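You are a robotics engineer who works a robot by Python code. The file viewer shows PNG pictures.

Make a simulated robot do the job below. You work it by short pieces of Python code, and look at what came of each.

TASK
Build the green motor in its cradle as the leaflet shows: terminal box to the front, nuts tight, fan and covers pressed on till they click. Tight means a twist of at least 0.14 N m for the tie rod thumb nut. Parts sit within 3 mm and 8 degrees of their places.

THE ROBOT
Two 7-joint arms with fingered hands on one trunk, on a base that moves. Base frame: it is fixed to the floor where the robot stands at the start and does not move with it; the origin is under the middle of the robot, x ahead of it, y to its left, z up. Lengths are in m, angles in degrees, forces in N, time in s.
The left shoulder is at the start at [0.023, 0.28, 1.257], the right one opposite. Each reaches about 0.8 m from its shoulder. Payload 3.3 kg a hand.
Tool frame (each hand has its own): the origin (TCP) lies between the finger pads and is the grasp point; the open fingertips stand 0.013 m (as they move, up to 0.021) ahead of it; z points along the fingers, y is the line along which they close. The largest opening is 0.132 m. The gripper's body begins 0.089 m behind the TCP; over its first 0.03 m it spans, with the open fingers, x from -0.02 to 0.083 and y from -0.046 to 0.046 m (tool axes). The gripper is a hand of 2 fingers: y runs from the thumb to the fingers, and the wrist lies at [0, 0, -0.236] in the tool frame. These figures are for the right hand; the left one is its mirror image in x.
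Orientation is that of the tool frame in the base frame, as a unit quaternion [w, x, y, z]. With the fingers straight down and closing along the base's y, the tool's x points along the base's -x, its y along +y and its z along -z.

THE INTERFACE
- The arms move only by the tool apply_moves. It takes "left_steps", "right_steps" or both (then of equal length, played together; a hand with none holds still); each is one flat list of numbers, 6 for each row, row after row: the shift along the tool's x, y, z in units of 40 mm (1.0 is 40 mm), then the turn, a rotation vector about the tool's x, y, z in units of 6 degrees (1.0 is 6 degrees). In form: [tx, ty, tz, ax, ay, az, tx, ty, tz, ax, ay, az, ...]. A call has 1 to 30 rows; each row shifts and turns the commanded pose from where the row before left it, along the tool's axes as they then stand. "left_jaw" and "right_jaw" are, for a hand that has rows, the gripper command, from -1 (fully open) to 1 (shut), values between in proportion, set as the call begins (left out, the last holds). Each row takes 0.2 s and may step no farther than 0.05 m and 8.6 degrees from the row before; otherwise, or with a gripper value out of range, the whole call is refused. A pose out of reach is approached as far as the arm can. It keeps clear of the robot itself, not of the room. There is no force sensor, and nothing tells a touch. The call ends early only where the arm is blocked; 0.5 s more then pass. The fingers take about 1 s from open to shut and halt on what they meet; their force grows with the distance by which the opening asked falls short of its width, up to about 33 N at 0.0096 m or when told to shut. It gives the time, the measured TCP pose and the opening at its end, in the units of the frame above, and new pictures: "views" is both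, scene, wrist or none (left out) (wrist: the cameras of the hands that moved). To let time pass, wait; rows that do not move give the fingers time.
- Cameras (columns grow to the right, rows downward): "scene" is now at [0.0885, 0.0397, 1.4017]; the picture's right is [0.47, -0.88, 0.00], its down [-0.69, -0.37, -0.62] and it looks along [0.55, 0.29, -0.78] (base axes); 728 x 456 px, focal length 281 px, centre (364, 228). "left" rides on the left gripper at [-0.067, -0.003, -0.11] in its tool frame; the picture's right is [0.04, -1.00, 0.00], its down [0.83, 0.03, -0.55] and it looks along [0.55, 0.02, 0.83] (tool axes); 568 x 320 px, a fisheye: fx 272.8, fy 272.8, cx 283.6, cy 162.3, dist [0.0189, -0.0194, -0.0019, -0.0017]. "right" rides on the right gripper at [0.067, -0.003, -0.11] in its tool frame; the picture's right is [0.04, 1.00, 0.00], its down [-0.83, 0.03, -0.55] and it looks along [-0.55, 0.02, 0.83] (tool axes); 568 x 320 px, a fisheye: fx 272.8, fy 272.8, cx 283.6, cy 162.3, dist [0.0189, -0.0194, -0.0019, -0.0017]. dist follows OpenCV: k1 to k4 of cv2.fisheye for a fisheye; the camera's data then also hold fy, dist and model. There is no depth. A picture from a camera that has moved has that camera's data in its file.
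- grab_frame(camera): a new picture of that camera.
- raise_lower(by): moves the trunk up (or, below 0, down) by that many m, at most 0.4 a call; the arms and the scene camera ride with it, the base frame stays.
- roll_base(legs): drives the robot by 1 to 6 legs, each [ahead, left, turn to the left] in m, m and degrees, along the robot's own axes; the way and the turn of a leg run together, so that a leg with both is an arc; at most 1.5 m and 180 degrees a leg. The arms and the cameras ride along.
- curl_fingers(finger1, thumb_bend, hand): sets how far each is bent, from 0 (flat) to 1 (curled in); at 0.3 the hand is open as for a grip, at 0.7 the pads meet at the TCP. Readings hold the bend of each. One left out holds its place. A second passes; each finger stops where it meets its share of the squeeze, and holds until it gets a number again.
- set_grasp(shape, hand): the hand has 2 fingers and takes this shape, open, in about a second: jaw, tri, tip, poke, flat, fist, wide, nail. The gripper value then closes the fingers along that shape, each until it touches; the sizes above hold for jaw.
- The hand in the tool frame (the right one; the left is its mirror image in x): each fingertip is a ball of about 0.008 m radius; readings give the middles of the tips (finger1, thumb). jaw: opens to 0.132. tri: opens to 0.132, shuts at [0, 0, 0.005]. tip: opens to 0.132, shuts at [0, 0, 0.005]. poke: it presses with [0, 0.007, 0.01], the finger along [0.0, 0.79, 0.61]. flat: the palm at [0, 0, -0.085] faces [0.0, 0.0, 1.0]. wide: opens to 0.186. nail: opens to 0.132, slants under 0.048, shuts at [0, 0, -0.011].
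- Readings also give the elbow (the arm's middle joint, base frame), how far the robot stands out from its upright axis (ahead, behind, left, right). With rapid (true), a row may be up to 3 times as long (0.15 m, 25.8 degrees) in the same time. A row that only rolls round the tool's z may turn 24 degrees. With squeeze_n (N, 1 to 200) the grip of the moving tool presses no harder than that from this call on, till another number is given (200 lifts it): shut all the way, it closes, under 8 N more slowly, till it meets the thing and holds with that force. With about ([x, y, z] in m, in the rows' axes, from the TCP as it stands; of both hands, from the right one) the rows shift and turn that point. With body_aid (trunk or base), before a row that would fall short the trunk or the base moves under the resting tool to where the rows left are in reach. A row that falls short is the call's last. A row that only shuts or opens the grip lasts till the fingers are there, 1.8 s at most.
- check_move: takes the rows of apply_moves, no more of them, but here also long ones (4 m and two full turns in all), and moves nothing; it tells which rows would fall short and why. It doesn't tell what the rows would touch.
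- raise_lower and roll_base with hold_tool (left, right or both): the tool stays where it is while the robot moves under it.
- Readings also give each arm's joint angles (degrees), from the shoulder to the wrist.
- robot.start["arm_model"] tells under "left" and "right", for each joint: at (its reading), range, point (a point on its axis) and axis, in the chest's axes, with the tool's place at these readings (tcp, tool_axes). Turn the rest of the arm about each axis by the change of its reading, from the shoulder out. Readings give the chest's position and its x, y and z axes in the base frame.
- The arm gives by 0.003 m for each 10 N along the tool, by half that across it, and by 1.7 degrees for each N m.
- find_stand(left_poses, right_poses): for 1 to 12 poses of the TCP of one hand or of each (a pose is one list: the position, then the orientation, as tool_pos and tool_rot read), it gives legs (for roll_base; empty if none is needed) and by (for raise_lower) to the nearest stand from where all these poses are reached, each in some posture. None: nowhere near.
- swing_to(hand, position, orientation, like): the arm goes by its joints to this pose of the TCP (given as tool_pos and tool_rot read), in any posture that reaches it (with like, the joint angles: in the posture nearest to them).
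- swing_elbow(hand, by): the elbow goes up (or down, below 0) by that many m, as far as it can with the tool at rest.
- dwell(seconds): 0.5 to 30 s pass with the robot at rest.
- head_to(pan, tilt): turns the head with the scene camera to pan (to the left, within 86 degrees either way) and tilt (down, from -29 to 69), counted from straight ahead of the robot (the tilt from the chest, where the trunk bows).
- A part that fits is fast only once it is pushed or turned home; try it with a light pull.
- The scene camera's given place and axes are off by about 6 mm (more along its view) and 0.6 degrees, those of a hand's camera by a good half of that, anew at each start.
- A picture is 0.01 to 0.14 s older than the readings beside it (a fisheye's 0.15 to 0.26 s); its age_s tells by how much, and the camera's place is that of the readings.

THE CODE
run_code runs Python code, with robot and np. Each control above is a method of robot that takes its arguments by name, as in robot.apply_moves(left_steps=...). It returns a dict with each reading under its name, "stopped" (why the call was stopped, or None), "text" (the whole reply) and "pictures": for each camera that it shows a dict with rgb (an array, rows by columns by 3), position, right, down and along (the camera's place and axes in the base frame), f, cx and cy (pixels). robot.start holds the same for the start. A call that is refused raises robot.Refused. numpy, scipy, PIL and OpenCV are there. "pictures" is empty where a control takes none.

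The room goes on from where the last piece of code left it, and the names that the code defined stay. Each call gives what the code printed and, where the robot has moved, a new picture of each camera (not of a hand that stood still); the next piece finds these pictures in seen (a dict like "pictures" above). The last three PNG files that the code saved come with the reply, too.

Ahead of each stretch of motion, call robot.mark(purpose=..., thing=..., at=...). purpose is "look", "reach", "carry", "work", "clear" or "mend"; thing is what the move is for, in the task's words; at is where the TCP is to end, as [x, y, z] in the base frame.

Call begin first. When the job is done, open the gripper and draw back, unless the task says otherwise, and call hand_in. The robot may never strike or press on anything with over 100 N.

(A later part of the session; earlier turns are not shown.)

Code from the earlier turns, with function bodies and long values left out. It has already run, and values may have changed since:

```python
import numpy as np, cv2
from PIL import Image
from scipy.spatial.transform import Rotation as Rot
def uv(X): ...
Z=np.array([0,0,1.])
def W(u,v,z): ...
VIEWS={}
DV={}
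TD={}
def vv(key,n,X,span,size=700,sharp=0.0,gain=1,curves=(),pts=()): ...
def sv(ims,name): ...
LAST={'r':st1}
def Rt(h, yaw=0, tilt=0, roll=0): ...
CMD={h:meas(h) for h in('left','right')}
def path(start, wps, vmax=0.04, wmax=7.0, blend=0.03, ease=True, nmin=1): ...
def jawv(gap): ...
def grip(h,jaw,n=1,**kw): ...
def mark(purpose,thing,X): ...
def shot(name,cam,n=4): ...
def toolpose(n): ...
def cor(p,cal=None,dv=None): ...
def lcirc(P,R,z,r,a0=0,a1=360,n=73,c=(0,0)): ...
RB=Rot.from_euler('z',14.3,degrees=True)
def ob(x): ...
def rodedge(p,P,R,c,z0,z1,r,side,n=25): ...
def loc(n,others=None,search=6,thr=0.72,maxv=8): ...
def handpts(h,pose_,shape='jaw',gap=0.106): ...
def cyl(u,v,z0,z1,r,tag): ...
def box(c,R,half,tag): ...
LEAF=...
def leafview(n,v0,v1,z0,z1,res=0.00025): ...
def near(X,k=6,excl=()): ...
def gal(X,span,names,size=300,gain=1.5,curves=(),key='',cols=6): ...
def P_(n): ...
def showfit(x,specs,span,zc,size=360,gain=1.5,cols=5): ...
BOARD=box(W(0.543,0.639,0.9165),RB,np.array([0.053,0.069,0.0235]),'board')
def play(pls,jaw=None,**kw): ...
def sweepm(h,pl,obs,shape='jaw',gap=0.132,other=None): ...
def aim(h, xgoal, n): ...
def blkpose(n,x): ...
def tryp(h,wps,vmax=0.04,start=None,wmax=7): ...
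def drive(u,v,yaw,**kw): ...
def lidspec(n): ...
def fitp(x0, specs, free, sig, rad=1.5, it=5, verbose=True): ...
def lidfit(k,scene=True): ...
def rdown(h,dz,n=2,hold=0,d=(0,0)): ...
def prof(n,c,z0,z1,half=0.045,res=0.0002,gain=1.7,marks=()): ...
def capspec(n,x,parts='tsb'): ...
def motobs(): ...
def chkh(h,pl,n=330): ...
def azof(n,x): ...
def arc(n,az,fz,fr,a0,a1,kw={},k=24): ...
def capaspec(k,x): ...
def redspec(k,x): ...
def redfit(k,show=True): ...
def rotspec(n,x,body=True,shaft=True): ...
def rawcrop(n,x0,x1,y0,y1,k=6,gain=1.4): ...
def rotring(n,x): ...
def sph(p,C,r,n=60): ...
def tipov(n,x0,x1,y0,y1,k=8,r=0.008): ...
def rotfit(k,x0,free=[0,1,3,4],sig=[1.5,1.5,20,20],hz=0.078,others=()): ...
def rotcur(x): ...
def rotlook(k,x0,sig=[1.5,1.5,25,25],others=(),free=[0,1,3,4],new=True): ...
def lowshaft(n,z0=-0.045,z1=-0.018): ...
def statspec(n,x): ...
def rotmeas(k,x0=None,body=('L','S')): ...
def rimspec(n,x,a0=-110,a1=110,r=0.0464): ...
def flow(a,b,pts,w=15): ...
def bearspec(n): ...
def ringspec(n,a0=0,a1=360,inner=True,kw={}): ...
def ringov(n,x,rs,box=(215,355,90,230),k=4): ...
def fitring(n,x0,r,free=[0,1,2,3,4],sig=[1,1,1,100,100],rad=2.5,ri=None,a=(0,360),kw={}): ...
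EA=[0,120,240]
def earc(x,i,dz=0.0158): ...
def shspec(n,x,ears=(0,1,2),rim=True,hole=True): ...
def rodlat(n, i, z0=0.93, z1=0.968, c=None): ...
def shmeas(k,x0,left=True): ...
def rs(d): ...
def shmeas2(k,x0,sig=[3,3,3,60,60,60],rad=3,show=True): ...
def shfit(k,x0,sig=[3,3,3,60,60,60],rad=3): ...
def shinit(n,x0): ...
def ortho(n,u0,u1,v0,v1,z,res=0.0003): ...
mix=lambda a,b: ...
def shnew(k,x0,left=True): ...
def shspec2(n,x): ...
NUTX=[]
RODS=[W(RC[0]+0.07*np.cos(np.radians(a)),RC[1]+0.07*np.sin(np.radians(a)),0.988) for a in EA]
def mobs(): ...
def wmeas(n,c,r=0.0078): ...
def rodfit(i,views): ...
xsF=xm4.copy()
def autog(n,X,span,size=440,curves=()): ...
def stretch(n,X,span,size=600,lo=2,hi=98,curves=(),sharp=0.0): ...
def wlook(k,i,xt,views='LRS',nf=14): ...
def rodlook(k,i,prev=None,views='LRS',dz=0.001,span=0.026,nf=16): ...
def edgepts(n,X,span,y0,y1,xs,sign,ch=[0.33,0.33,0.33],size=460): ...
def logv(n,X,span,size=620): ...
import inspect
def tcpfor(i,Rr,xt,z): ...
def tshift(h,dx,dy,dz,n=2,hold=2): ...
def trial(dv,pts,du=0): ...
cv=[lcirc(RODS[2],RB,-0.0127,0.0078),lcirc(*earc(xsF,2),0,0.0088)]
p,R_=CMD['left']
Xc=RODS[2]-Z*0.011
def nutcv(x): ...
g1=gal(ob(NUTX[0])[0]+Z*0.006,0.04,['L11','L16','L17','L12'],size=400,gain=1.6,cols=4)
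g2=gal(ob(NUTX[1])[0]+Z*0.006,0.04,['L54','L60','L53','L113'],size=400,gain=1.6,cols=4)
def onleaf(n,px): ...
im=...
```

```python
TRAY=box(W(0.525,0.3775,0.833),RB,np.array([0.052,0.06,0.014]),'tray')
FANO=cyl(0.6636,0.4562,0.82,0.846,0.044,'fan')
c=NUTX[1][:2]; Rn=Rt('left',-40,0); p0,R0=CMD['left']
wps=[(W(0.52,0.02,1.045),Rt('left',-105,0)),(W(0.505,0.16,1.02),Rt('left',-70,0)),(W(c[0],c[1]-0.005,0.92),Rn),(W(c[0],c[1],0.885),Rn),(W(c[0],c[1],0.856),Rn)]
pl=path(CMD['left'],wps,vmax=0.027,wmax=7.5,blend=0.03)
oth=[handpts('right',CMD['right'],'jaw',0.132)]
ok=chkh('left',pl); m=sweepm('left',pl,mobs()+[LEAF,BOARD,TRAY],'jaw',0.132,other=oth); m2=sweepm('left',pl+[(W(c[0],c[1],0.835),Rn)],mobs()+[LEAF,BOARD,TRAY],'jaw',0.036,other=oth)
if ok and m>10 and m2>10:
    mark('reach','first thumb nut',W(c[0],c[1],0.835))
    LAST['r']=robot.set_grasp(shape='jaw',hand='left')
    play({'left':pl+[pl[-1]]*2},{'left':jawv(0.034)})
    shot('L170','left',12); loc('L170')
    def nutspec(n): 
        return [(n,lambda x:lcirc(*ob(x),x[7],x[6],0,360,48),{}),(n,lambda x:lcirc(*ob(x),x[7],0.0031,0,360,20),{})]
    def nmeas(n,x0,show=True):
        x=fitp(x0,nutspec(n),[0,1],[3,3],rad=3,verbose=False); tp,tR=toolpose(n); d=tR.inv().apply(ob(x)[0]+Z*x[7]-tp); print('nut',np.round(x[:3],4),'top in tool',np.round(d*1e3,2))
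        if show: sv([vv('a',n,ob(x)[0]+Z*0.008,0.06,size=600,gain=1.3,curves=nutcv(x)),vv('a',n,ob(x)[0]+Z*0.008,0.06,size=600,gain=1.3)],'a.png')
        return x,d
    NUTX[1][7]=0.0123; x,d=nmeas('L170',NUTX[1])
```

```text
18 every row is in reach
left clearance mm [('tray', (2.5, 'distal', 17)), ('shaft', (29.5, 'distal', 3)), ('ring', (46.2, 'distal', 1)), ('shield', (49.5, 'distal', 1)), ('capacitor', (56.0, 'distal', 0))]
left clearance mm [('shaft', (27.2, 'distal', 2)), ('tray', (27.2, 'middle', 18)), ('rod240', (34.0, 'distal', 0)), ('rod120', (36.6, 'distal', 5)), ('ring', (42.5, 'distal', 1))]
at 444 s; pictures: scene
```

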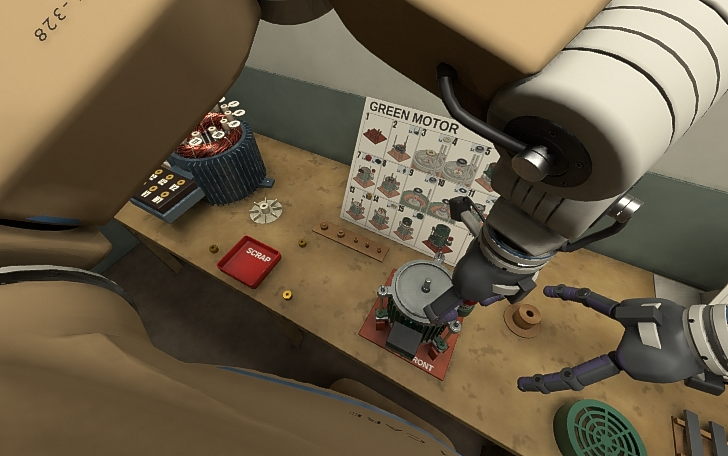

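```python
def nutspec(n): 
    return [(n,lambda x:lcirc(*ob(x),x[7],x[6],0,360,48),{}),(n,lambda x:lcirc(*ob(x),x[7],0.0031,0,360,20),{})]
def nmeas(n,x0,show=True):
    x=fitp(x0,nutspec(n),[0,1],[3,3],rad=3,verbose=False); tp,tR=toolpose(n); d=tR.inv().apply(ob(x)[0]+Z*x[7]-tp); print('nut',np.round(x[:3],4),'top in tool',np.round(d*1e3,2))
    if show: sv([vv('a',n,ob(x)[0]+Z*0.008,0.06,size=600,gain=1.3,curves=nutcv(x)),vv('a',n,ob(x)[0]+Z*0.008,0.06,size=600,gain=1.3)],'a.png')
    return x,d
mark('reach','first thumb nut',W(c[0],c[1],0.835))
LAST['r']=robot.set_grasp(shape='jaw',hand='left')
play({'left':pl+[pl[-1]]*2},{'left':jawv(0.034)},squeeze_n=10)
shot('L170','left',12); loc('L170')
NUTX[1][7]=0.0123; x,d=nmeas('L170',NUTX[1])
```

```text
left t 450.1 stop None uvz [0.4948 0.2499 0.8561] ytr [-39.95   0.27  -0.17] err mm [ 1.6 -0.4  0.1] deg [-0.17  0.27 -0.05] gap 0.0336 tips [[-0.0004, 0.0252, 0.0049], [-0.0008, -0.0245, 0.0051]] q [103.0, 45.5, -137.9, 134.2, -54.1, -19.3, 38.5]
L170 matches [('S122', 222), ('S169', 221), ('S161', 221), ('S76', 218), ('S77', 217), ('S61', 216), ('S71', 215), ('S55', 215)]
S55 L170 80 0.47 | S61 L170 80 0.42 | S71 L170 80 0.50 | S76 L170 80 0.49 | S77 L170 80 0.44 | S122 L170 80 0.53 | S161 L170 80 0.50 | S169 L170 80 0.41 | 
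L170 [ 0.3 -0.6 -0.1] [-0.07  0.01  0.16] | 
tool [0.4946 0.25   0.8558] [-40.12   0.35  -0.04]
nut [0.4932 0.2502 0.8202] top in tool [-1.4   0.71 23.29]
at 450 s; pictures: scene, left, a.png
```

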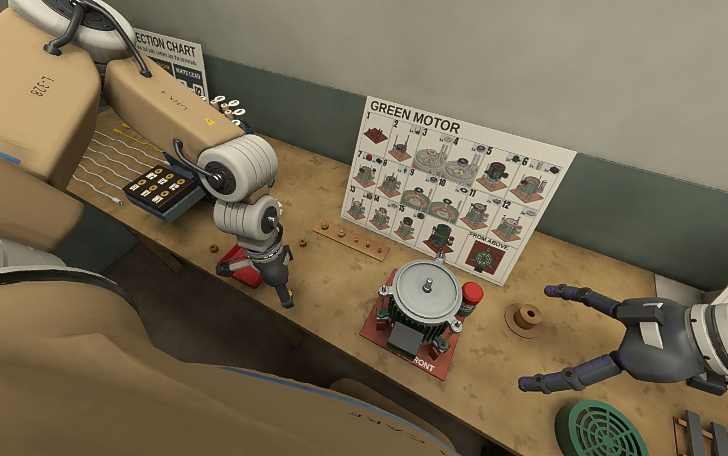

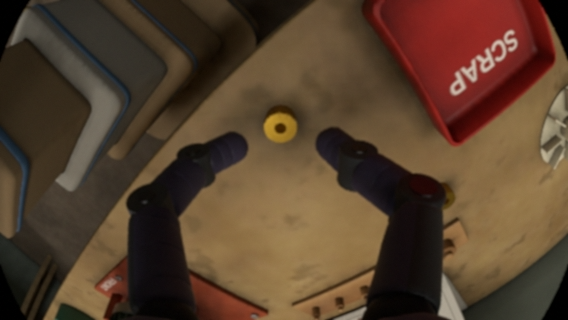

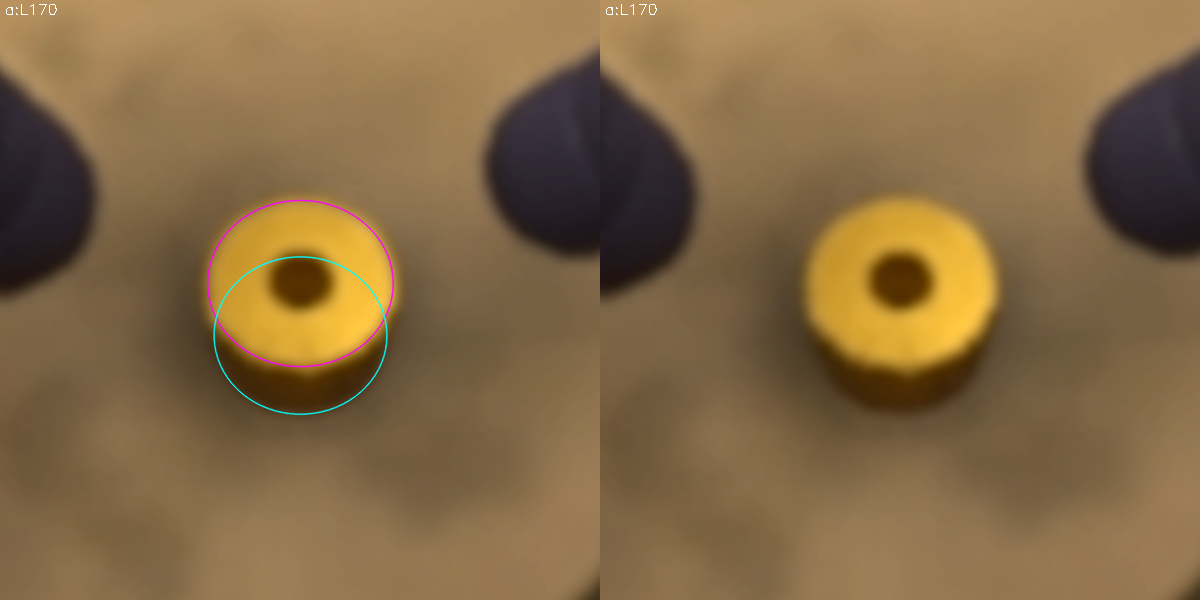

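```python
p,R_=CMD['left']; D=R_.apply([-0.0013,0.0006,0]); D[2]=-0.0210
pl=path(CMD['left'],[(p+D,R_)],vmax=0.008)
play({'left':pl+[pl[-1]]*2},{'left':jawv(0.025)})
shot('L171','left',12); loc('L171'); x,d=nmeas('L171',NUTX[1])
```

```text
left t 451.6 stop None uvz [0.4927 0.2493 0.8353] ytr [-39.95   0.27  -0.17] err mm [ 0.9 -1.4  0.3] deg [-0.17  0.27 -0.05] gap 0.0225 tips [[0.0005, 0.02, 0.0061], [0.0003, -0.0214, 0.005]] q [92.2, 48.8, -128.8, 130.7, -58.8, -22.8, 35.0]
L171 matches [('S57', 152), ('S61', 136), ('S56', 135), ('S55', 135), ('S135', 134), ('S117', 134), ('S0', 134), ('S77', 131)]
S0 L171 80 0.40 | S55 L171 80 0.48 | S56 L171 80 0.43 | S57 L171 80 0.43 | S61 L171 80 0.52 | S77 L171 80 0.38 | S117 L171 80 0.43 | S135 L171 80 0.47 | 
L171 [ 0.2  0.1 -0.6] [-0.05  0.01  0.14] | 
tool [0.4933 0.2491 0.8358] [-40.11   0.28  -0.07]
nut [0.4932 0.2503 0.8202] top in tool [-0.83 -0.84  3.29]
at 452 s; pictures: scene, left, a.png
```

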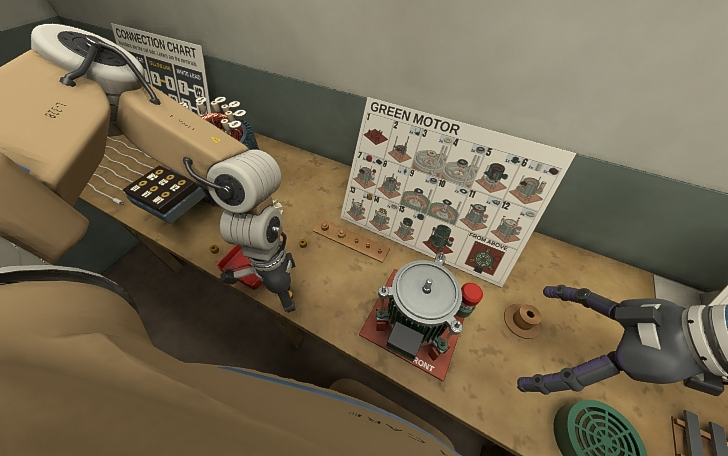

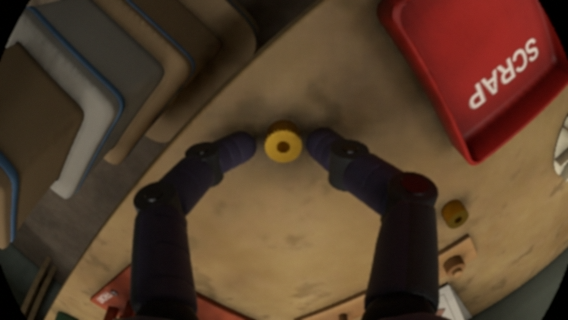

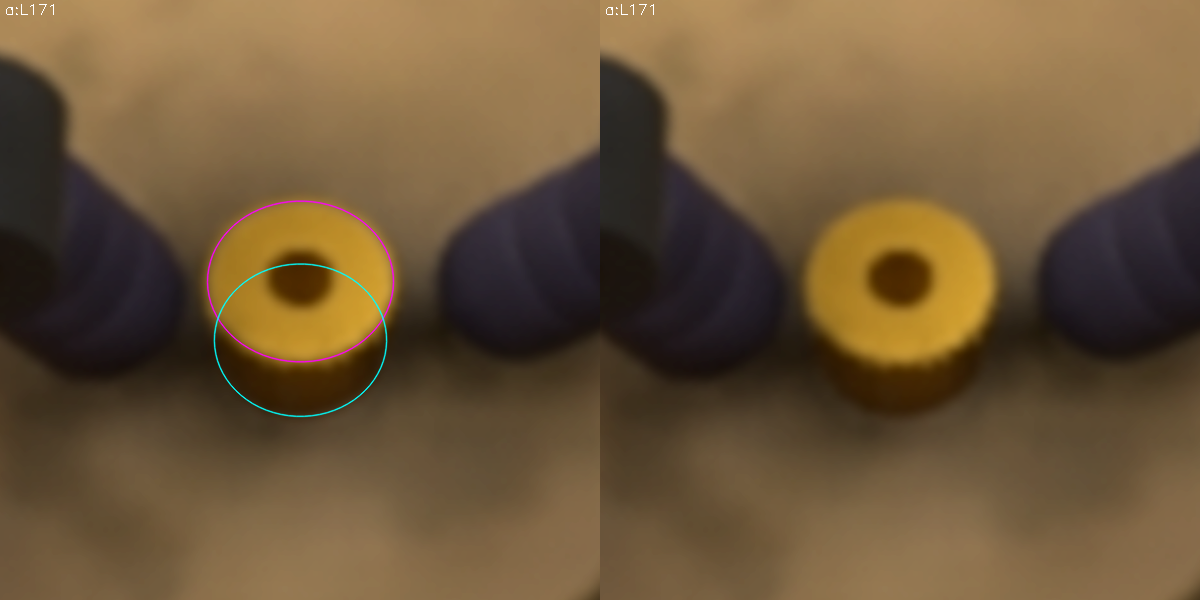

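```python
p,R_=CMD['left']; D=R_.apply([-0.0009,-0.0007,0]); D[2]=-0.0009; p1=p+D
play({'left':[(p1,R_)]*2})
grip('left',1.0,3,squeeze_n=6)
g=LAST['r']['left_finger_gap']
def nuthold(n,x0=(0,0,0.0025,0,0),free=[0,1]):
    xt=fitring(n,np.array(x0,float),0.0092,free=free,sig=[2,2,1,50,50][:len(free)] if free==[0,1] else [{0:2,1:2,2:1,3:60,4:60}[k] for k in free],ri=0.0031,rad=2.5); return xt
if 0.013<g<0.021:
    mark('carry','first thumb nut',RODS[2]+Z*0.005)
    play({'left':[(p1+Z*dz,R_) for dz in (0.004,0.012,0.022,0.030,0.032,0.032)]})
shot('L172','left',12); loc('L172')
xt=nuthold('L172'); tp,tR=toolpose('L172'); Pw=tp+tR.apply(xt[:3])
cv=[lcirc(Pw,RB,0,0.0091),lcirc(Pw,RB,-0.0123,0.0091),lcirc(Pw,RB,0,0.0031)]
sv([vv('a','L172',Pw,0.05,size=600,gain=1.4,curves=cv),vv('a','L172',Pw,0.05,size=600,gain=1.4,sharp=1.0)],'a.png')
```

```text
left t 452.2 stop None uvz [0.4922 0.2515 0.8349] ytr [-39.95   0.27  -0.17] err mm [ 0.6 -0.3  0.8] deg [-0.17  0.27 -0.05] gap 0.0228 tips [[0.0005, 0.02, 0.0061], [0.0003, -0.0214, 0.005]] q [91.3, 49.6, -127.0, 131.0, -60.3, -22.9, 34.9]
left t 453.3 stop None uvz [0.4922 0.2514 0.8345] ytr [-39.95   0.27  -0.17] err mm [ 0.7 -0.4  0.4] deg [-0.17  0.27 -0.05] gap 0.0124 tips [[0.0, 0.0144, 0.0051], [-0.0003, -0.0143, 0.0051]] q [91.3, 49.6, -127.0, 130.9, -60.2, -22.9, 34.9]
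L172 matches [('S57', 129), ('L171', 116), ('S0', 107), ('S55', 101), ('S8', 100), ('S131', 100), ('S129', 99), ('S128', 99)]
S0 L172 80 0.38 | S8 L172 80 0.39 | S55 L172 80 0.45 | S57 L172 80 0.37 | S128 L172 80 0.32 | S129 L172 80 0.39 | S131 L172 80 0.41 | L171 L172 80 0.16 | 
L172 [-0.2  0.8  0.2] [-0.11  0.07  0.17] | 
tool [0.4931 0.2495 0.8347] [-40.14   0.38  -0.05]
ring in tool mm [-0.18  0.43  2.5 ] tilt [0. 0.]
at 453 s; pictures: scene, left, a.png
```

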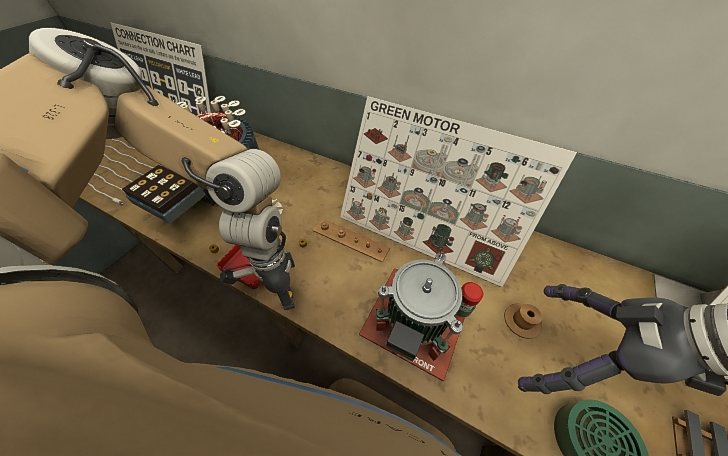

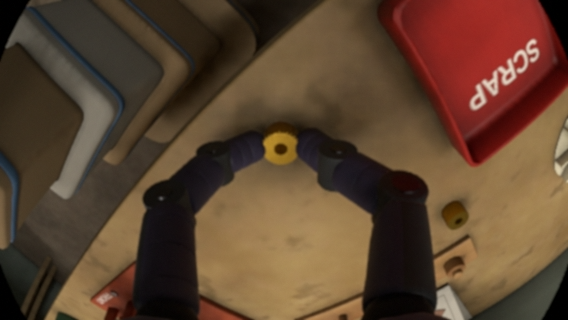

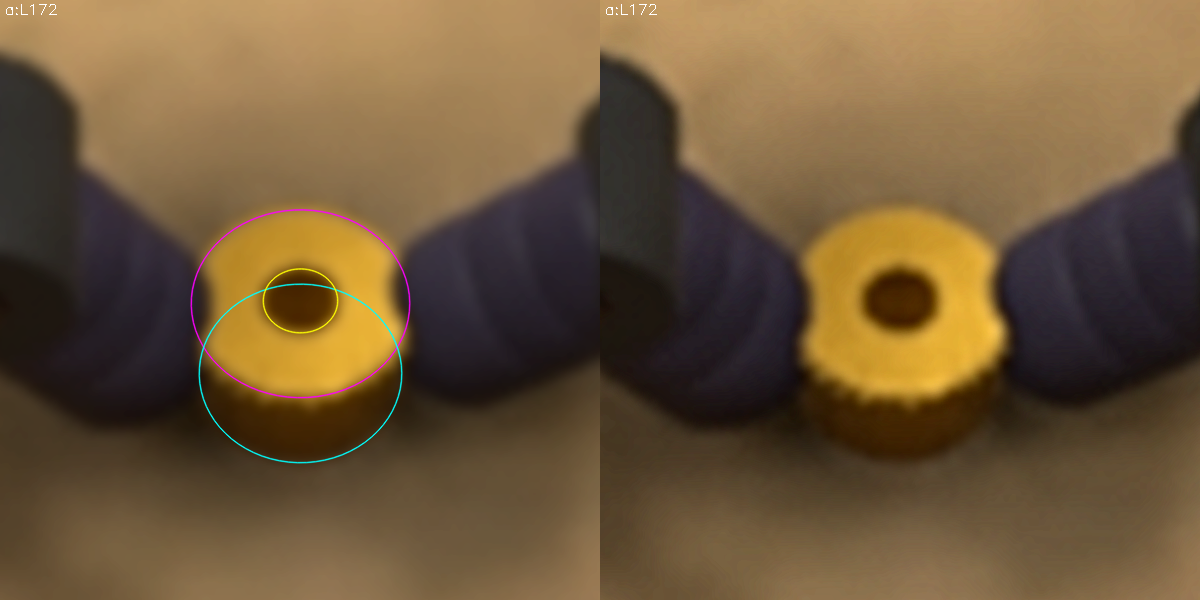

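```python
xt=np.array([-0.0003,0.0004,0.0023,0,0])
Rr=Rt('left',48,0); p0,R0=CMD['left']
wps=[(p0+Z*0.05,R0),(W(0.505,0.17,1.03),Rt('left',-10,0)),(W(0.52,0.04,1.05),Rt('left',25,0)),(tcpfor(2,Rr,xt,1.045),Rr),(tcpfor(2,Rr,xt,1.022),Rr)]
pl=path(CMD['left'],wps,vmax=0.026,wmax=7.5,blend=0.03)
ok=chkh('left',pl); m=sweepm('left',pl,mobs()+[LEAF,BOARD,TRAY],'jaw',0.014,other=oth)
def nlook(k,i,xt,views='LR',nf=16,span=0.045,dz=0.003):
    n='L%d'%k; shot(n,'left',nf); loc(n); names=[n]
    if 'R' in views: shot('R%d'%k,'right',nf); loc('R%d'%k); names.append('R%d'%k)
    if 'S' in views: shot('S%d'%k,'scene',10); loc('S%d'%k); names.append('S%d'%k)
    xt=nuthold(n,xt); tp,tR=toolpose(n); Pw=tp+tR.apply(xt[:3]); print('nut bottom - rod tip',np.round(uv(Pw-Z*0.0123-RODS[i])*1e3,2))
    cv=[lcirc(Pw,RB,0,0.0091),lcirc(RODS[i],RB,0,0.0027),lcirc(*earc(xsF,i),0,0.0088),lcirc(Pw,RB,-0.0123,0.0091),lcirc(Pw,RB,0,0.0031)]
    Xc=RODS[i]+Z*dz
    sv([np.vstack([np.hstack([stretch(m,Xc,span,560,1,99.5,curves=cv) for m in names]),np.hstack([stretch(m,Xc,span,560,1,99.5,sharp=0.8) for m in names])])],'a.png'); return xt
if ok and m>10:
    mark('carry','first thumb nut',tcpfor(2,Rr,xt,0.992))
    play({'left':pl+[pl[-1]]*2})
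    xt=nlook(173,2,xt,span=0.07,dz=0.010)
```

```text
21 left hand would fall short: row 20 (row 20: the arm would meet the robot's body; short by 0.014 m and 1.0 degrees; another posture of the arm reaches the last pose; with body_aid the robot looks for a place from which the rows are in reach)
left clearance mm [('rod240', (22.3, 'distal', 20)), ('tray', (31.6, 'middle', 0)), ('ring', (34.0, 'distal', 20)), ('shield', (36.0, 'distal', 20)), ('shaft', (40.6, 'distal', 16))]
at 453 s; pictures: scene
```

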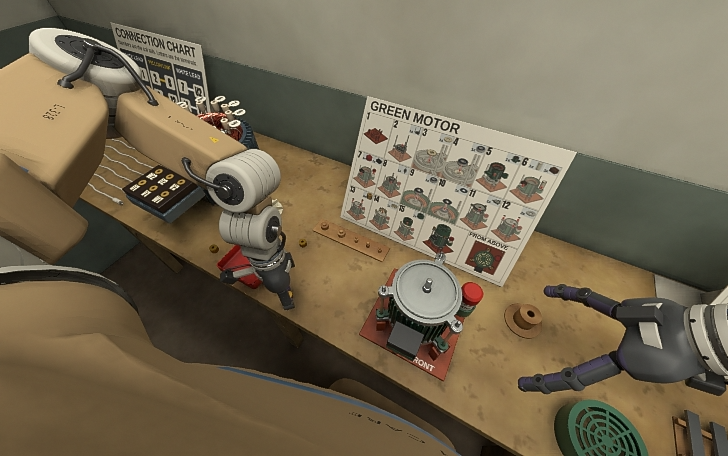

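```python
def var(yaw,u1,u2,zt,vmax=0.026):
    Rr=Rt('left',yaw,0)
    wps=[(p0+Z*0.05,R0),(W(u1,0.17,1.02),Rt('left',-40+(yaw+40)*0.35,0)),(W(u2,0.04,1.04),Rt('left',-40+(yaw+40)*0.75,0)),(tcpfor(2,Rr,xt,zt),Rr),(tcpfor(2,Rr,xt,1.02),Rr)]
    return path(CMD['left'],wps,vmax=vmax,wmax=7.5,blend=0.03),Rr
for a in [(48,0.505,0.52,1.035),(48,0.56,0.57,1.035),(48,0.60,0.60,1.035),(30,0.505,0.52,1.035),(48,0.505,0.52,1.035,0.018),(40,0.54,0.55,1.035)]:
    pl,Rr=var(*a); print(a,end=' '); chkh('left',pl+[(tcpfor(2,Rr,xt,0.995),Rr)],160)
```

```text
(48, 0.505, 0.52, 1.035) 21 left hand would fall short: row 19 (row 19: the arm would meet the robot's body; short by 0.01 m and 2.0 degrees; another posture of the arm reaches the last po
(48, 0.56, 0.57, 1.035) 22 every row is in reach
(48, 0.6, 0.6, 1.035) 23 every row is in reach
(30, 0.505, 0.52, 1.035) 21 left hand would fall short: row 19 (row 19: the arm would meet the robot's body; short by 0.013 m and 2.0 degrees; another posture of the arm reaches the last p
(48, 0.505, 0.52, 1.035, 0.018) 29 every row is in reach
(40, 0.54, 0.55, 1.035) 21 every row is in reach
at 453 s; pictures: scene
```

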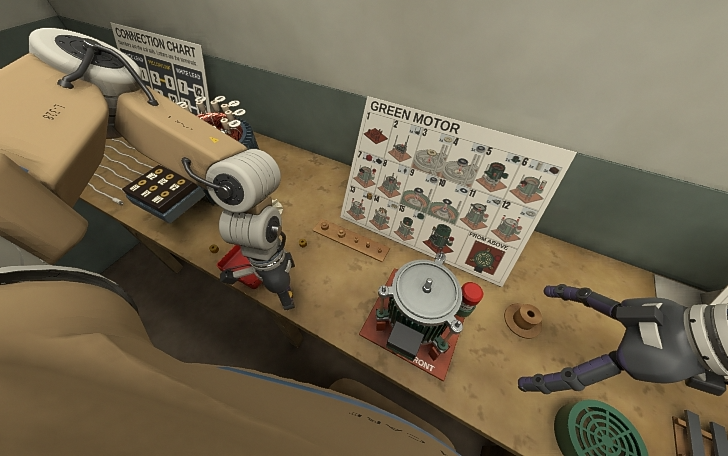

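```python
pl,Rr=var(48,0.56,0.565,1.035,0.023)
ok=chkh('left',pl); m=sweepm('left',pl,mobs()+[LEAF,BOARD,TRAY],'jaw',0.014,other=oth)
if ok and m>10:
    mark('carry','first thumb nut',tcpfor(2,Rr,xt,0.992))
    play({'left':pl+[pl[-1]]*2})
    xt=nlook(173,2,xt,span=0.07,dz=0.010)
```

```text
23 every row is in reach
left clearance mm [('rod240', (20.4, 'distal', 22)), ('shaft', (21.2, 'distal', 18)), ('tray', (31.5, 'middle', 0)), ('ring', (32.2, 'distal', 22)), ('shield', (34.1, 'distal', 22))]
left t 459.1 stop None uvz [ 0.5331 -0.0719  1.0205] ytr [47.96  0.08 -0.31] err mm [-0.1 -1.   0.5] deg [-0.31  0.08  0.04] gap 0.0123 tips [[0.0, 0.0144, 0.0051], [-0.0003, -0.0143, 0.0051]] q [116.3, -11.8, -98.9, 99.6, -71.5, 21.6, 160.8]
L173 matches [('S134', 294), ('S131', 293), ('S133', 291), ('S132', 291), ('S130', 290), ('S129', 287), ('S128', 285), ('S127', 284)]
S127 L173 80 0.38 | S128 L173 80 0.35 | S129 L173 80 0.37 | S130 L173 80 0.34 | S131 L173 80 0.37 | S132 L173 80 0.33 | S133 L173 80 0.31 | S134 L173 80 0.40 | 
L173 [-0.2  0.4 -1.3] [ 0.03 -0.07  0.22] | 
tool [ 0.5333 -0.0726  1.0215] [47.64  0.09 -0.31]
R173 matches [('R157', 122), ('R144', 121), ('R166', 120), ('R169', 119), ('R168', 119), ('R158', 119), ('R153', 119), ('R149', 119)]
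R144 R173 80 0.24 | R149 R173 80 0.24 | R153 R173 80 0.24 | R157 R173 80 0.22 | R158 R173 80 0.24 | R166 R173 80 0.09 | R168 R173 80 0.09 | R169 R173 80 0.08 | 
R173 [ 0.7  0.4 -0.2] [-0.03  0.04 -0.1 ] | 
tool [ 0.5655 -0.1759  0.9996] [84.87 33.02 -0.25]
ring in tool mm [0.04 0.65 2.3 ] tilt [0. 0.]
nut bottom - rod tip [ 0.51 -1.59 18.88]
at 459 s; pictures: scene, left, a.png
```

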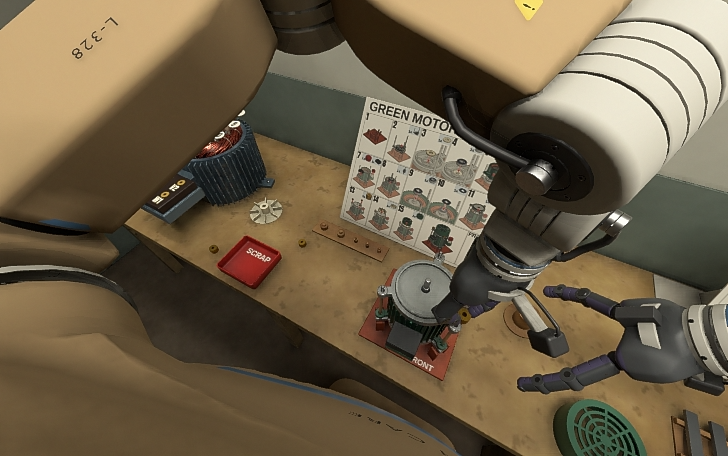

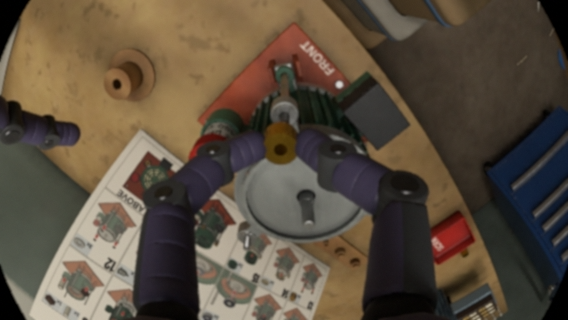

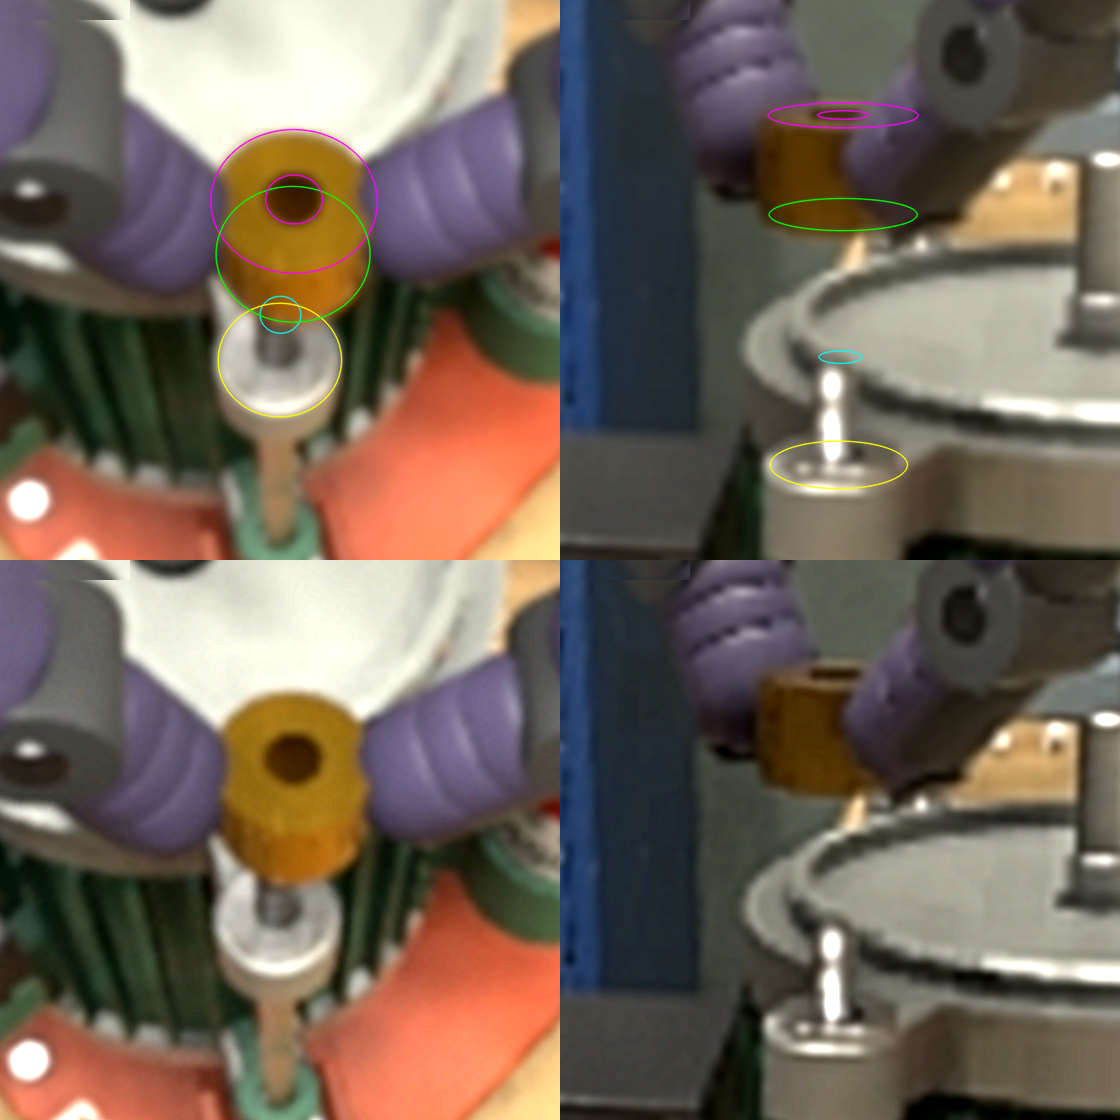

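```python
def camshift(n,dw):
    p=VIEWS[n]; M=Rot.from_matrix(np.stack([p['right'],p['down'],p['along']],1)).as_matrix(); d=DV.get(n,np.zeros(6)).copy(); d[:3]+=M.T@dw; DV[n]=d
def tie(n,i,verbose=True):
    # shift the camera across its view so that ear i and its rod lie where the model has them
    p=cor(n); Pe=earc(xsF,i)[0]; a=Pe-p['position']; a/=np.linalg.norm(a); e1=np.cross(a,Z); e1/=np.linalg.norm(e1); e2=np.cross(e1,a); az=np.degrees(np.arctan2(*uv(-a)[[1,0]]))
    off=lambda x:e1*x[0]+e2*x[1]
    rel=(az-EA[i]+180)%360-180; a0=max(rel-85,-115)+EA[i]; a1=min(rel+85,115)+EA[i]
    sp=[(n,lambda x:lcirc(Pe+off(x),RB,-EART,0.0088,a0,a1,24),{})]
    sp+=[(n,lambda x,s=s:rodedge(p,RODS[i]+off(x),RB,(0,0),-0.05,-0.031,0.0027,s,12),{}) for s in(1,-1)]
    x=fitp([0,0],sp,[0,1],[2,2],rad=1.8,verbose=False); 
    if verbose: print(n,'tie mm',np.round(x*1e3,2))
    return off(x),[s[1](x) for s in sp]
EART=0.0105
o,cv=tie('R173',2); o2,cv2_=tie('L173',2)
Xc=RODS[2]-Z*0.025
sv([stretch('R173',Xc,0.06,600,1,99,curves=cv+[lcirc(earc(xsF,2)[0]+o,RB,0,0.0088)]),stretch('L173',Xc,0.06,600,1,99,curves=cv2_+[lcirc(earc(xsF,2)[0]+o2,RB,0,0.0088)])],'a.png')
```

```text
R173 tie mm [-0.59 -1.42]
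L173 tie mm [-0.31 -0.31]
at 459 s; pictures: a.png
```

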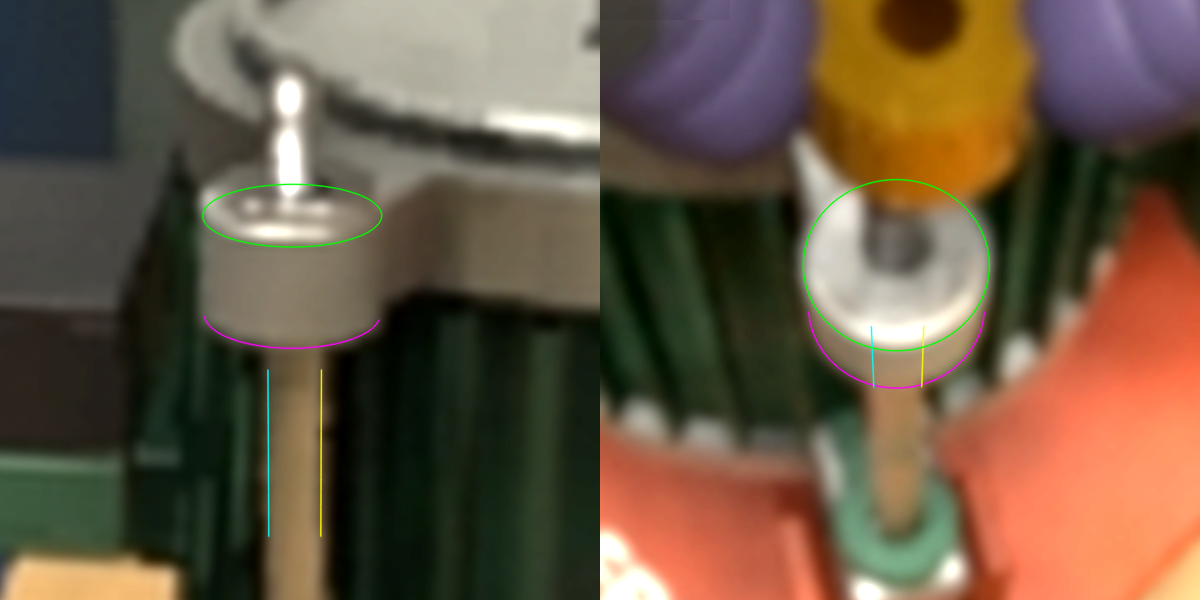

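```python
EART=0.0112
o,cv=tie('R173',2); RCOR=-o; camshift('R173',RCOR)
o2,_=tie('L173',2)
tp,tR=toolpose('L173'); Pw=tp+tR.apply(xt[:3]); xn=np.r_[uv(Pw-Z*0.0123),0,0,0,0.0091,0.0123]
def nspec2(xn,k):
    L='L%d'%k; Rn_='R%d'%k; a=azof(L,xn); b=azof(Rn_,xn)
    return [(L,lambda x:lcirc(*ob(x),x[7],x[6],a+130,a+230,24),{}),(L,lambda x:lcirc(*ob(x),x[7],0.0031,0,360,24),{}),(L,lambda x:lcirc(*ob(x),0,x[6],a-60,a+60,24),{}),
            (Rn_,lambda x:rodedge(P_(Rn_),*ob(x),(0,0),0.001,0.0113,x[6],-1,16),{'ch':(1,0,-1)}),(Rn_,lambda x:lcirc(*ob(x),0,x[6],b-75,b+15,20),{'ch':(1,0,-1)}),(Rn_,lambda x:lcirc(*ob(x),x[7],x[6],b+165,b+255,20),{'ch':(1,0,-1)})]
sp=nspec2(xn,173); x=fitp(xn,sp,[0,1,2,3,4],[2,2,2,80,80],rad=1.8)
print('bottom-rod',np.round((x[:3]-uv(RODS[2]))*1e3,2),'top in tool',np.round(tR.inv().apply(ob(x)[0]+ob(x)[1].apply([0,0,x[7]])-tp)*1e3,2))
sv([showfit(x,sp,0.035,0.006,size=600,cols=2)],'a.png')
```

```text
R173 tie mm [-0.62 -0.76]
L173 tie mm [-0.12  0.01]
fit [ 0.5335 -0.0732  1.0072] deg [-0.16  0.5   0.  ] [0.0091 0.0123] sd [ 0.12  0.12  0.11 10.77 13.78] n [24, 24, 23, 0, 20, 18] med [-0.51, 0.08, -0.14, None, -0.14, 0.11]
bottom-rod [ 0.18 -1.79 19.24] top in tool [-0.23  0.59  1.94]
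at 459 s; pictures: a.png
```

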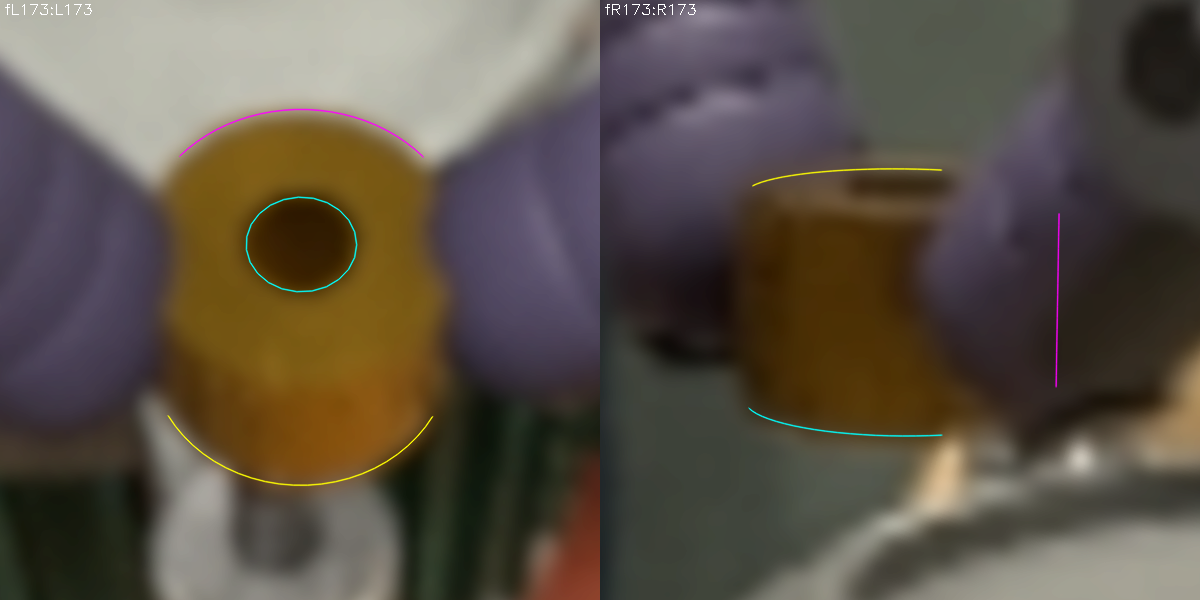

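```python
def nspec2(xn,k,side=1):
    L='L%d'%k; Rn_='R%d'%k; a=azof(L,xn); b=azof(Rn_,xn); ch={'ch':(1,0,-1)}
    o=[(L,lambda x:lcirc(*ob(x),x[7],x[6],a+130,a+230,24),ch),(L,lambda x:lcirc(*ob(x),x[7],0.0031,0,360,24),{}),(L,lambda x:lcirc(*ob(x),0,x[6],a-60,a+60,24),ch)]
    if side: 
        s=side; o+=[(Rn_,lambda x:rodedge(P_(Rn_),*ob(x),(0,0),0.001,0.0113,x[6],s,16),ch),(Rn_,lambda x:lcirc(*ob(x),0,x[6],b-s*75,b+s*15,20),ch),(Rn_,lambda x:lcirc(*ob(x),x[7],x[6],b+180-s*15,b+180+s*75,20),ch)]
    return o
def nfit(k,i,xt,side=1,span=0.05,nf=16,free=[0,1,2,3,4],dz=0.003):
    L='L%d'%k; Rn_='R%d'%k; shot(L,'left',nf); loc(L); shot(Rn_,'right',nf); loc(Rn_); camshift(Rn_,RCOR)
    xt=nuthold(L,xt); tp,tR=toolpose(L); Pw=tp+tR.apply(xt[:3]); xn=np.r_[uv(Pw-Z*0.0123),0,0,0,0.0091,0.0123]
    sp=nspec2(xn,k,side); x=fitp(xn,sp,free,[2,2,2,60,60][:len(free)],rad=1.8); top=tR.inv().apply(ob(x)[0]+ob(x)[1].apply([0,0,x[7]])-tp)
    print('bottom-rod',np.round((x[:3]-uv(RODS[i]))*1e3,2),'above washer %.2f'%((x[2]-0.9753)*1e3),'top in tool',np.round(top*1e3,2))
    Xc=RODS[i]+Z*dz; ref=[lcirc(RODS[i],RB,0,0.0027),lcirc(*earc(xsF,i),0,0.0088)]
    sv([np.vstack([np.hstack([stretch(m,Xc,span,540,1,99.5,curves=ref+[s[1](x) for s in sp if s[0]==m]) for m in(L,Rn_)]),np.hstack([stretch(m,Xc,span,540,1,99.5,sharp=0.8) for m in(L,Rn_)])])],'a.png')
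    return np.r_[top,0,0],x
p,R_=CMD['left']; D=W(-0.0002,0.0016,0)
play({'left':[(p+D*0.6-Z*0.004,R_),(p+D-Z*0.010,R_),(p+D-Z*0.015,R_),(p+D-Z*0.0175,R_),(p+D-Z*0.0175,R_),(p+D-Z*0.0175,R_)]})
xt=np.array([-0.0002,0.0006,0.0020,0,0])
xt,xn=nfit(174,2,xt)
```

```text
left t 460.5 stop None uvz [ 0.5336 -0.0711  1.0032] ytr [47.96  0.08 -0.31] err mm [ 0.6 -1.8  0.7] deg [-0.31  0.08  0.04] gap 0.0123 tips [[0.0, 0.0144, 0.0051], [-0.0003, -0.0143, 0.0051]] q [113.9, -12.1, -100.5, 100.1, -70.6, 18.9, 161.1]
L174 matches [('S132', 308), ('S131', 308), ('S133', 304), ('S130', 302), ('S134', 301), ('S128', 297), ('S129', 296), ('S127', 293)]
S127 L174 80 0.32 | S128 L174 80 0.36 | S129 L174 80 0.30 | S130 L174 80 0.34 | S131 L174 80 0.44 | S132 L174 80 0.36 | S133 L174 80 0.46 | S134 L174 80 0.48 | 
L174 [ 1.1  1.  -0.1] [-0.01 -0.08  0.18] | 
tool [ 0.5335 -0.0697  1.0036] [47.67  0.12 -0.27]
R174 matches [('R173', 124), ('R144', 121), ('R140', 121), ('R169', 120), ('R166', 120), ('R157', 120), ('R160', 119), ('R158', 119)]
R140 R174 80 0.33 | R144 R174 80 0.28 | R157 R174 80 0.30 | R158 R174 80 0.30 | R160 R174 80 0.33 | R166 R174 80 0.18 | R169 R174 80 0.19 | R173 R174 80 1.35 | 
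R174 [ 0.7  0.5 -0.1] [-0.03  0.05 -0.11] | 
tool [ 0.5655 -0.1758  0.9997] [84.88 33.02 -0.24]
ring in tool mm [-0.13  0.6   2.  ] tilt [0. 0.]
fit [ 0.5337 -0.0702  0.9891] deg [-0.07  0.99  0.  ] [0.0091 0.0123] sd [ 0.11  0.14  0.11 11.66 12.93] n [24, 24, 24, 16, 20, 17] med [-0.51, -0.03, -0.13, 0.02, -0.29, 0.12]
bottom-rod [0.4  1.24 1.15] above washer 13.85 top in tool [-0.06  0.59  2.16]
at 461 s; pictures: scene, left, a.png
```

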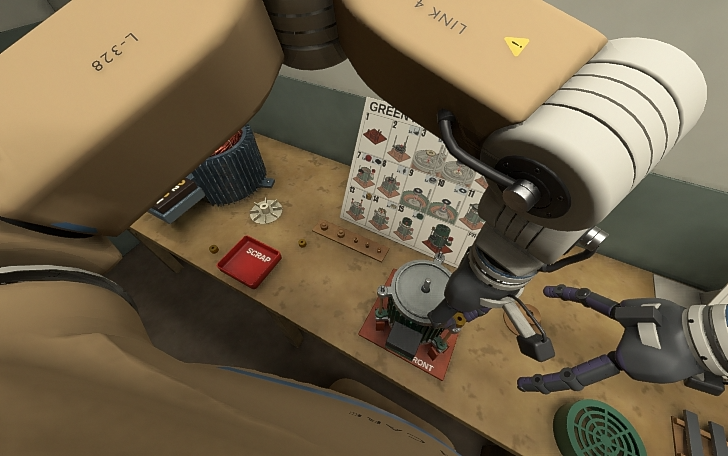

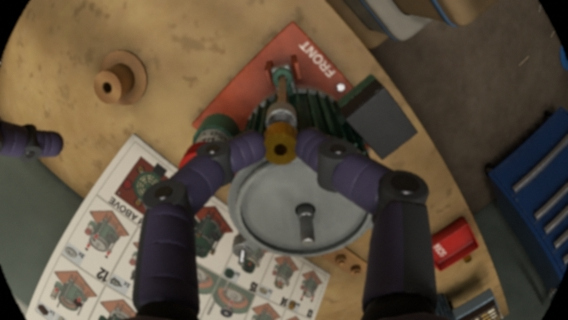

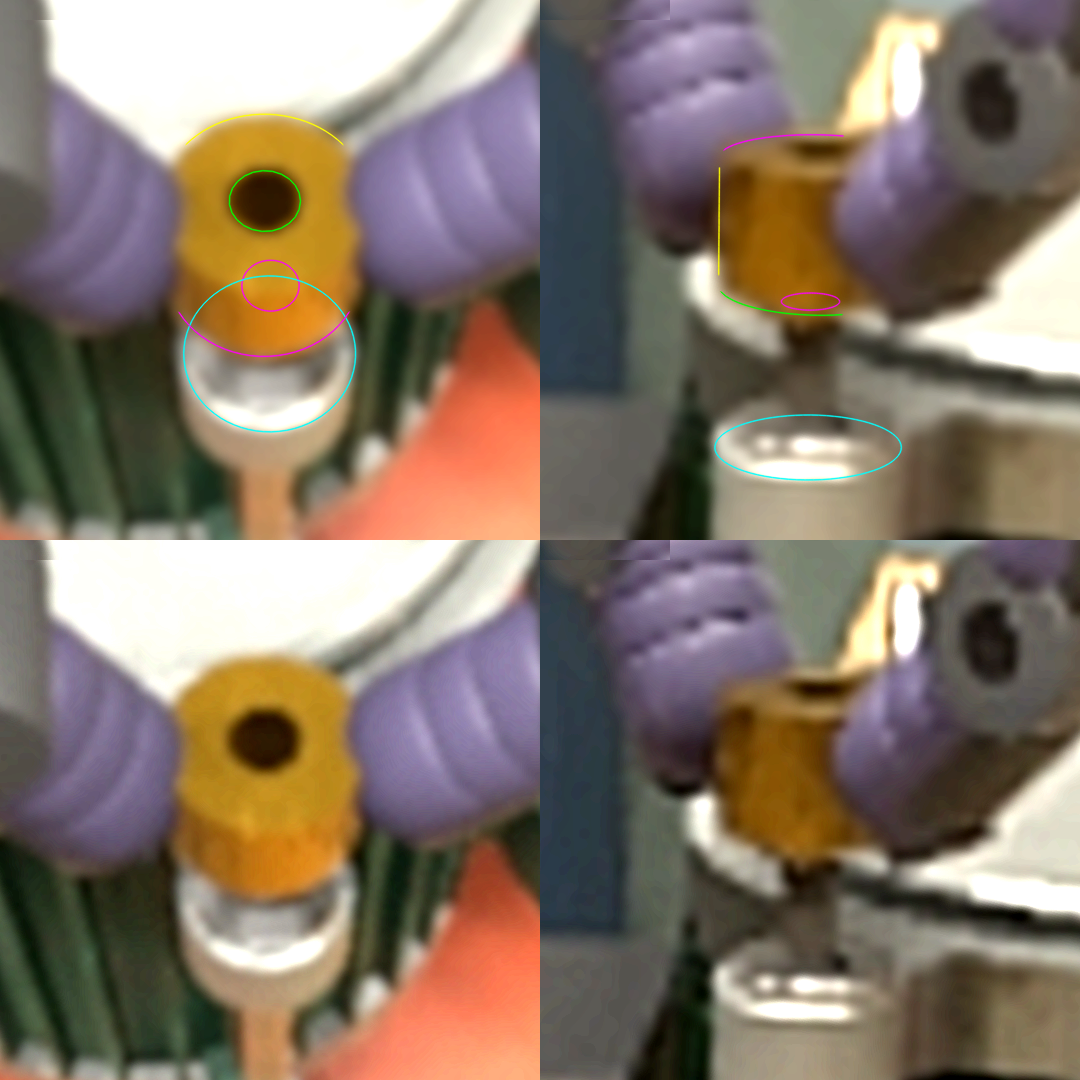

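```python
for n in('R173','R174'): TD.pop(n,None)
_cs=camshift
def camshift(n,dw): _cs(n,dw); TD.pop(n,None)
rdown('left',0.0004,n=1,hold=2,d=(-0.0006,-0.0011))
xt,xn=nfit(175,2,xt); tie('L175',2); tie('R175',2);
```

```text
left t 461.2 stop None uvz [ 0.5322 -0.0717  1.0039] ytr [47.96  0.08 -0.31] err mm [-0.2 -1.2  1.8] deg [-0.31  0.08  0.04] gap 0.0125 tips [[0.0, 0.0144, 0.0051], [0.0002, -0.0155, 0.0047]] q [113.9, -12.3, -100.4, 99.9, -70.7, 19.1, 161.2]
L175 matches [('S131', 313), ('S133', 311), ('S132', 309), ('S134', 307), ('S130', 307), ('S128', 306), ('S127', 304), ('S129', 303)]
S127 L175 80 0.40 | S128 L175 80 0.35 | S129 L175 80 0.33 | S130 L175 80 0.34 | S131 L175 80 0.41 | S132 L175 80 0.36 | S133 L175 80 0.36 | S134 L175 80 0.40 | 
L175 [1.1 0.3 0.6] [ 0.04 -0.08  0.2 ] | 
tool [ 0.5323 -0.0708  1.0037] [47.66  0.09 -0.27]
R175 matches [('R157', 122), ('R158', 121), ('R144', 121), ('R169', 120), ('R166', 120), ('R140', 120), ('R160', 119), ('R156', 119)]
R140 R175 80 0.25 | R144 R175 80 0.22 | R156 R175 80 0.21 | R157 R175 80 0.18 | R158 R175 80 0.21 | R160 R175 80 0.24 | R166 R175 80 0.07 | R169 R175 80 0.08 | 
R175 [ 0.8  0.4 -0.2] [-0.03  0.05 -0.11] | 
tool [ 0.5655 -0.1759  0.9996] [84.88 33.02 -0.25]
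ring in tool mm [-0.01 -0.09  2.16] tilt [0. 0.]
fit [ 0.5326 -0.0709  0.9885] deg [-1.37  0.25  0.  ] [0.0091 0.0123] sd [ 0.11  0.11  0.1  10.35 13.47] n [24, 24, 24, 13, 18, 14] med [-0.3, 0.14, -0.04, 0.19, -0.3, 0.08]
bottom-rod [-0.75  0.57  0.5 ] above washer 13.20 top in tool [0.42 0.08 2.95]
L175 tie mm [-0.35 -0.49]
R175 tie mm [ 0.02 -0.04]
at 461 s; pictures: scene, a.png
```

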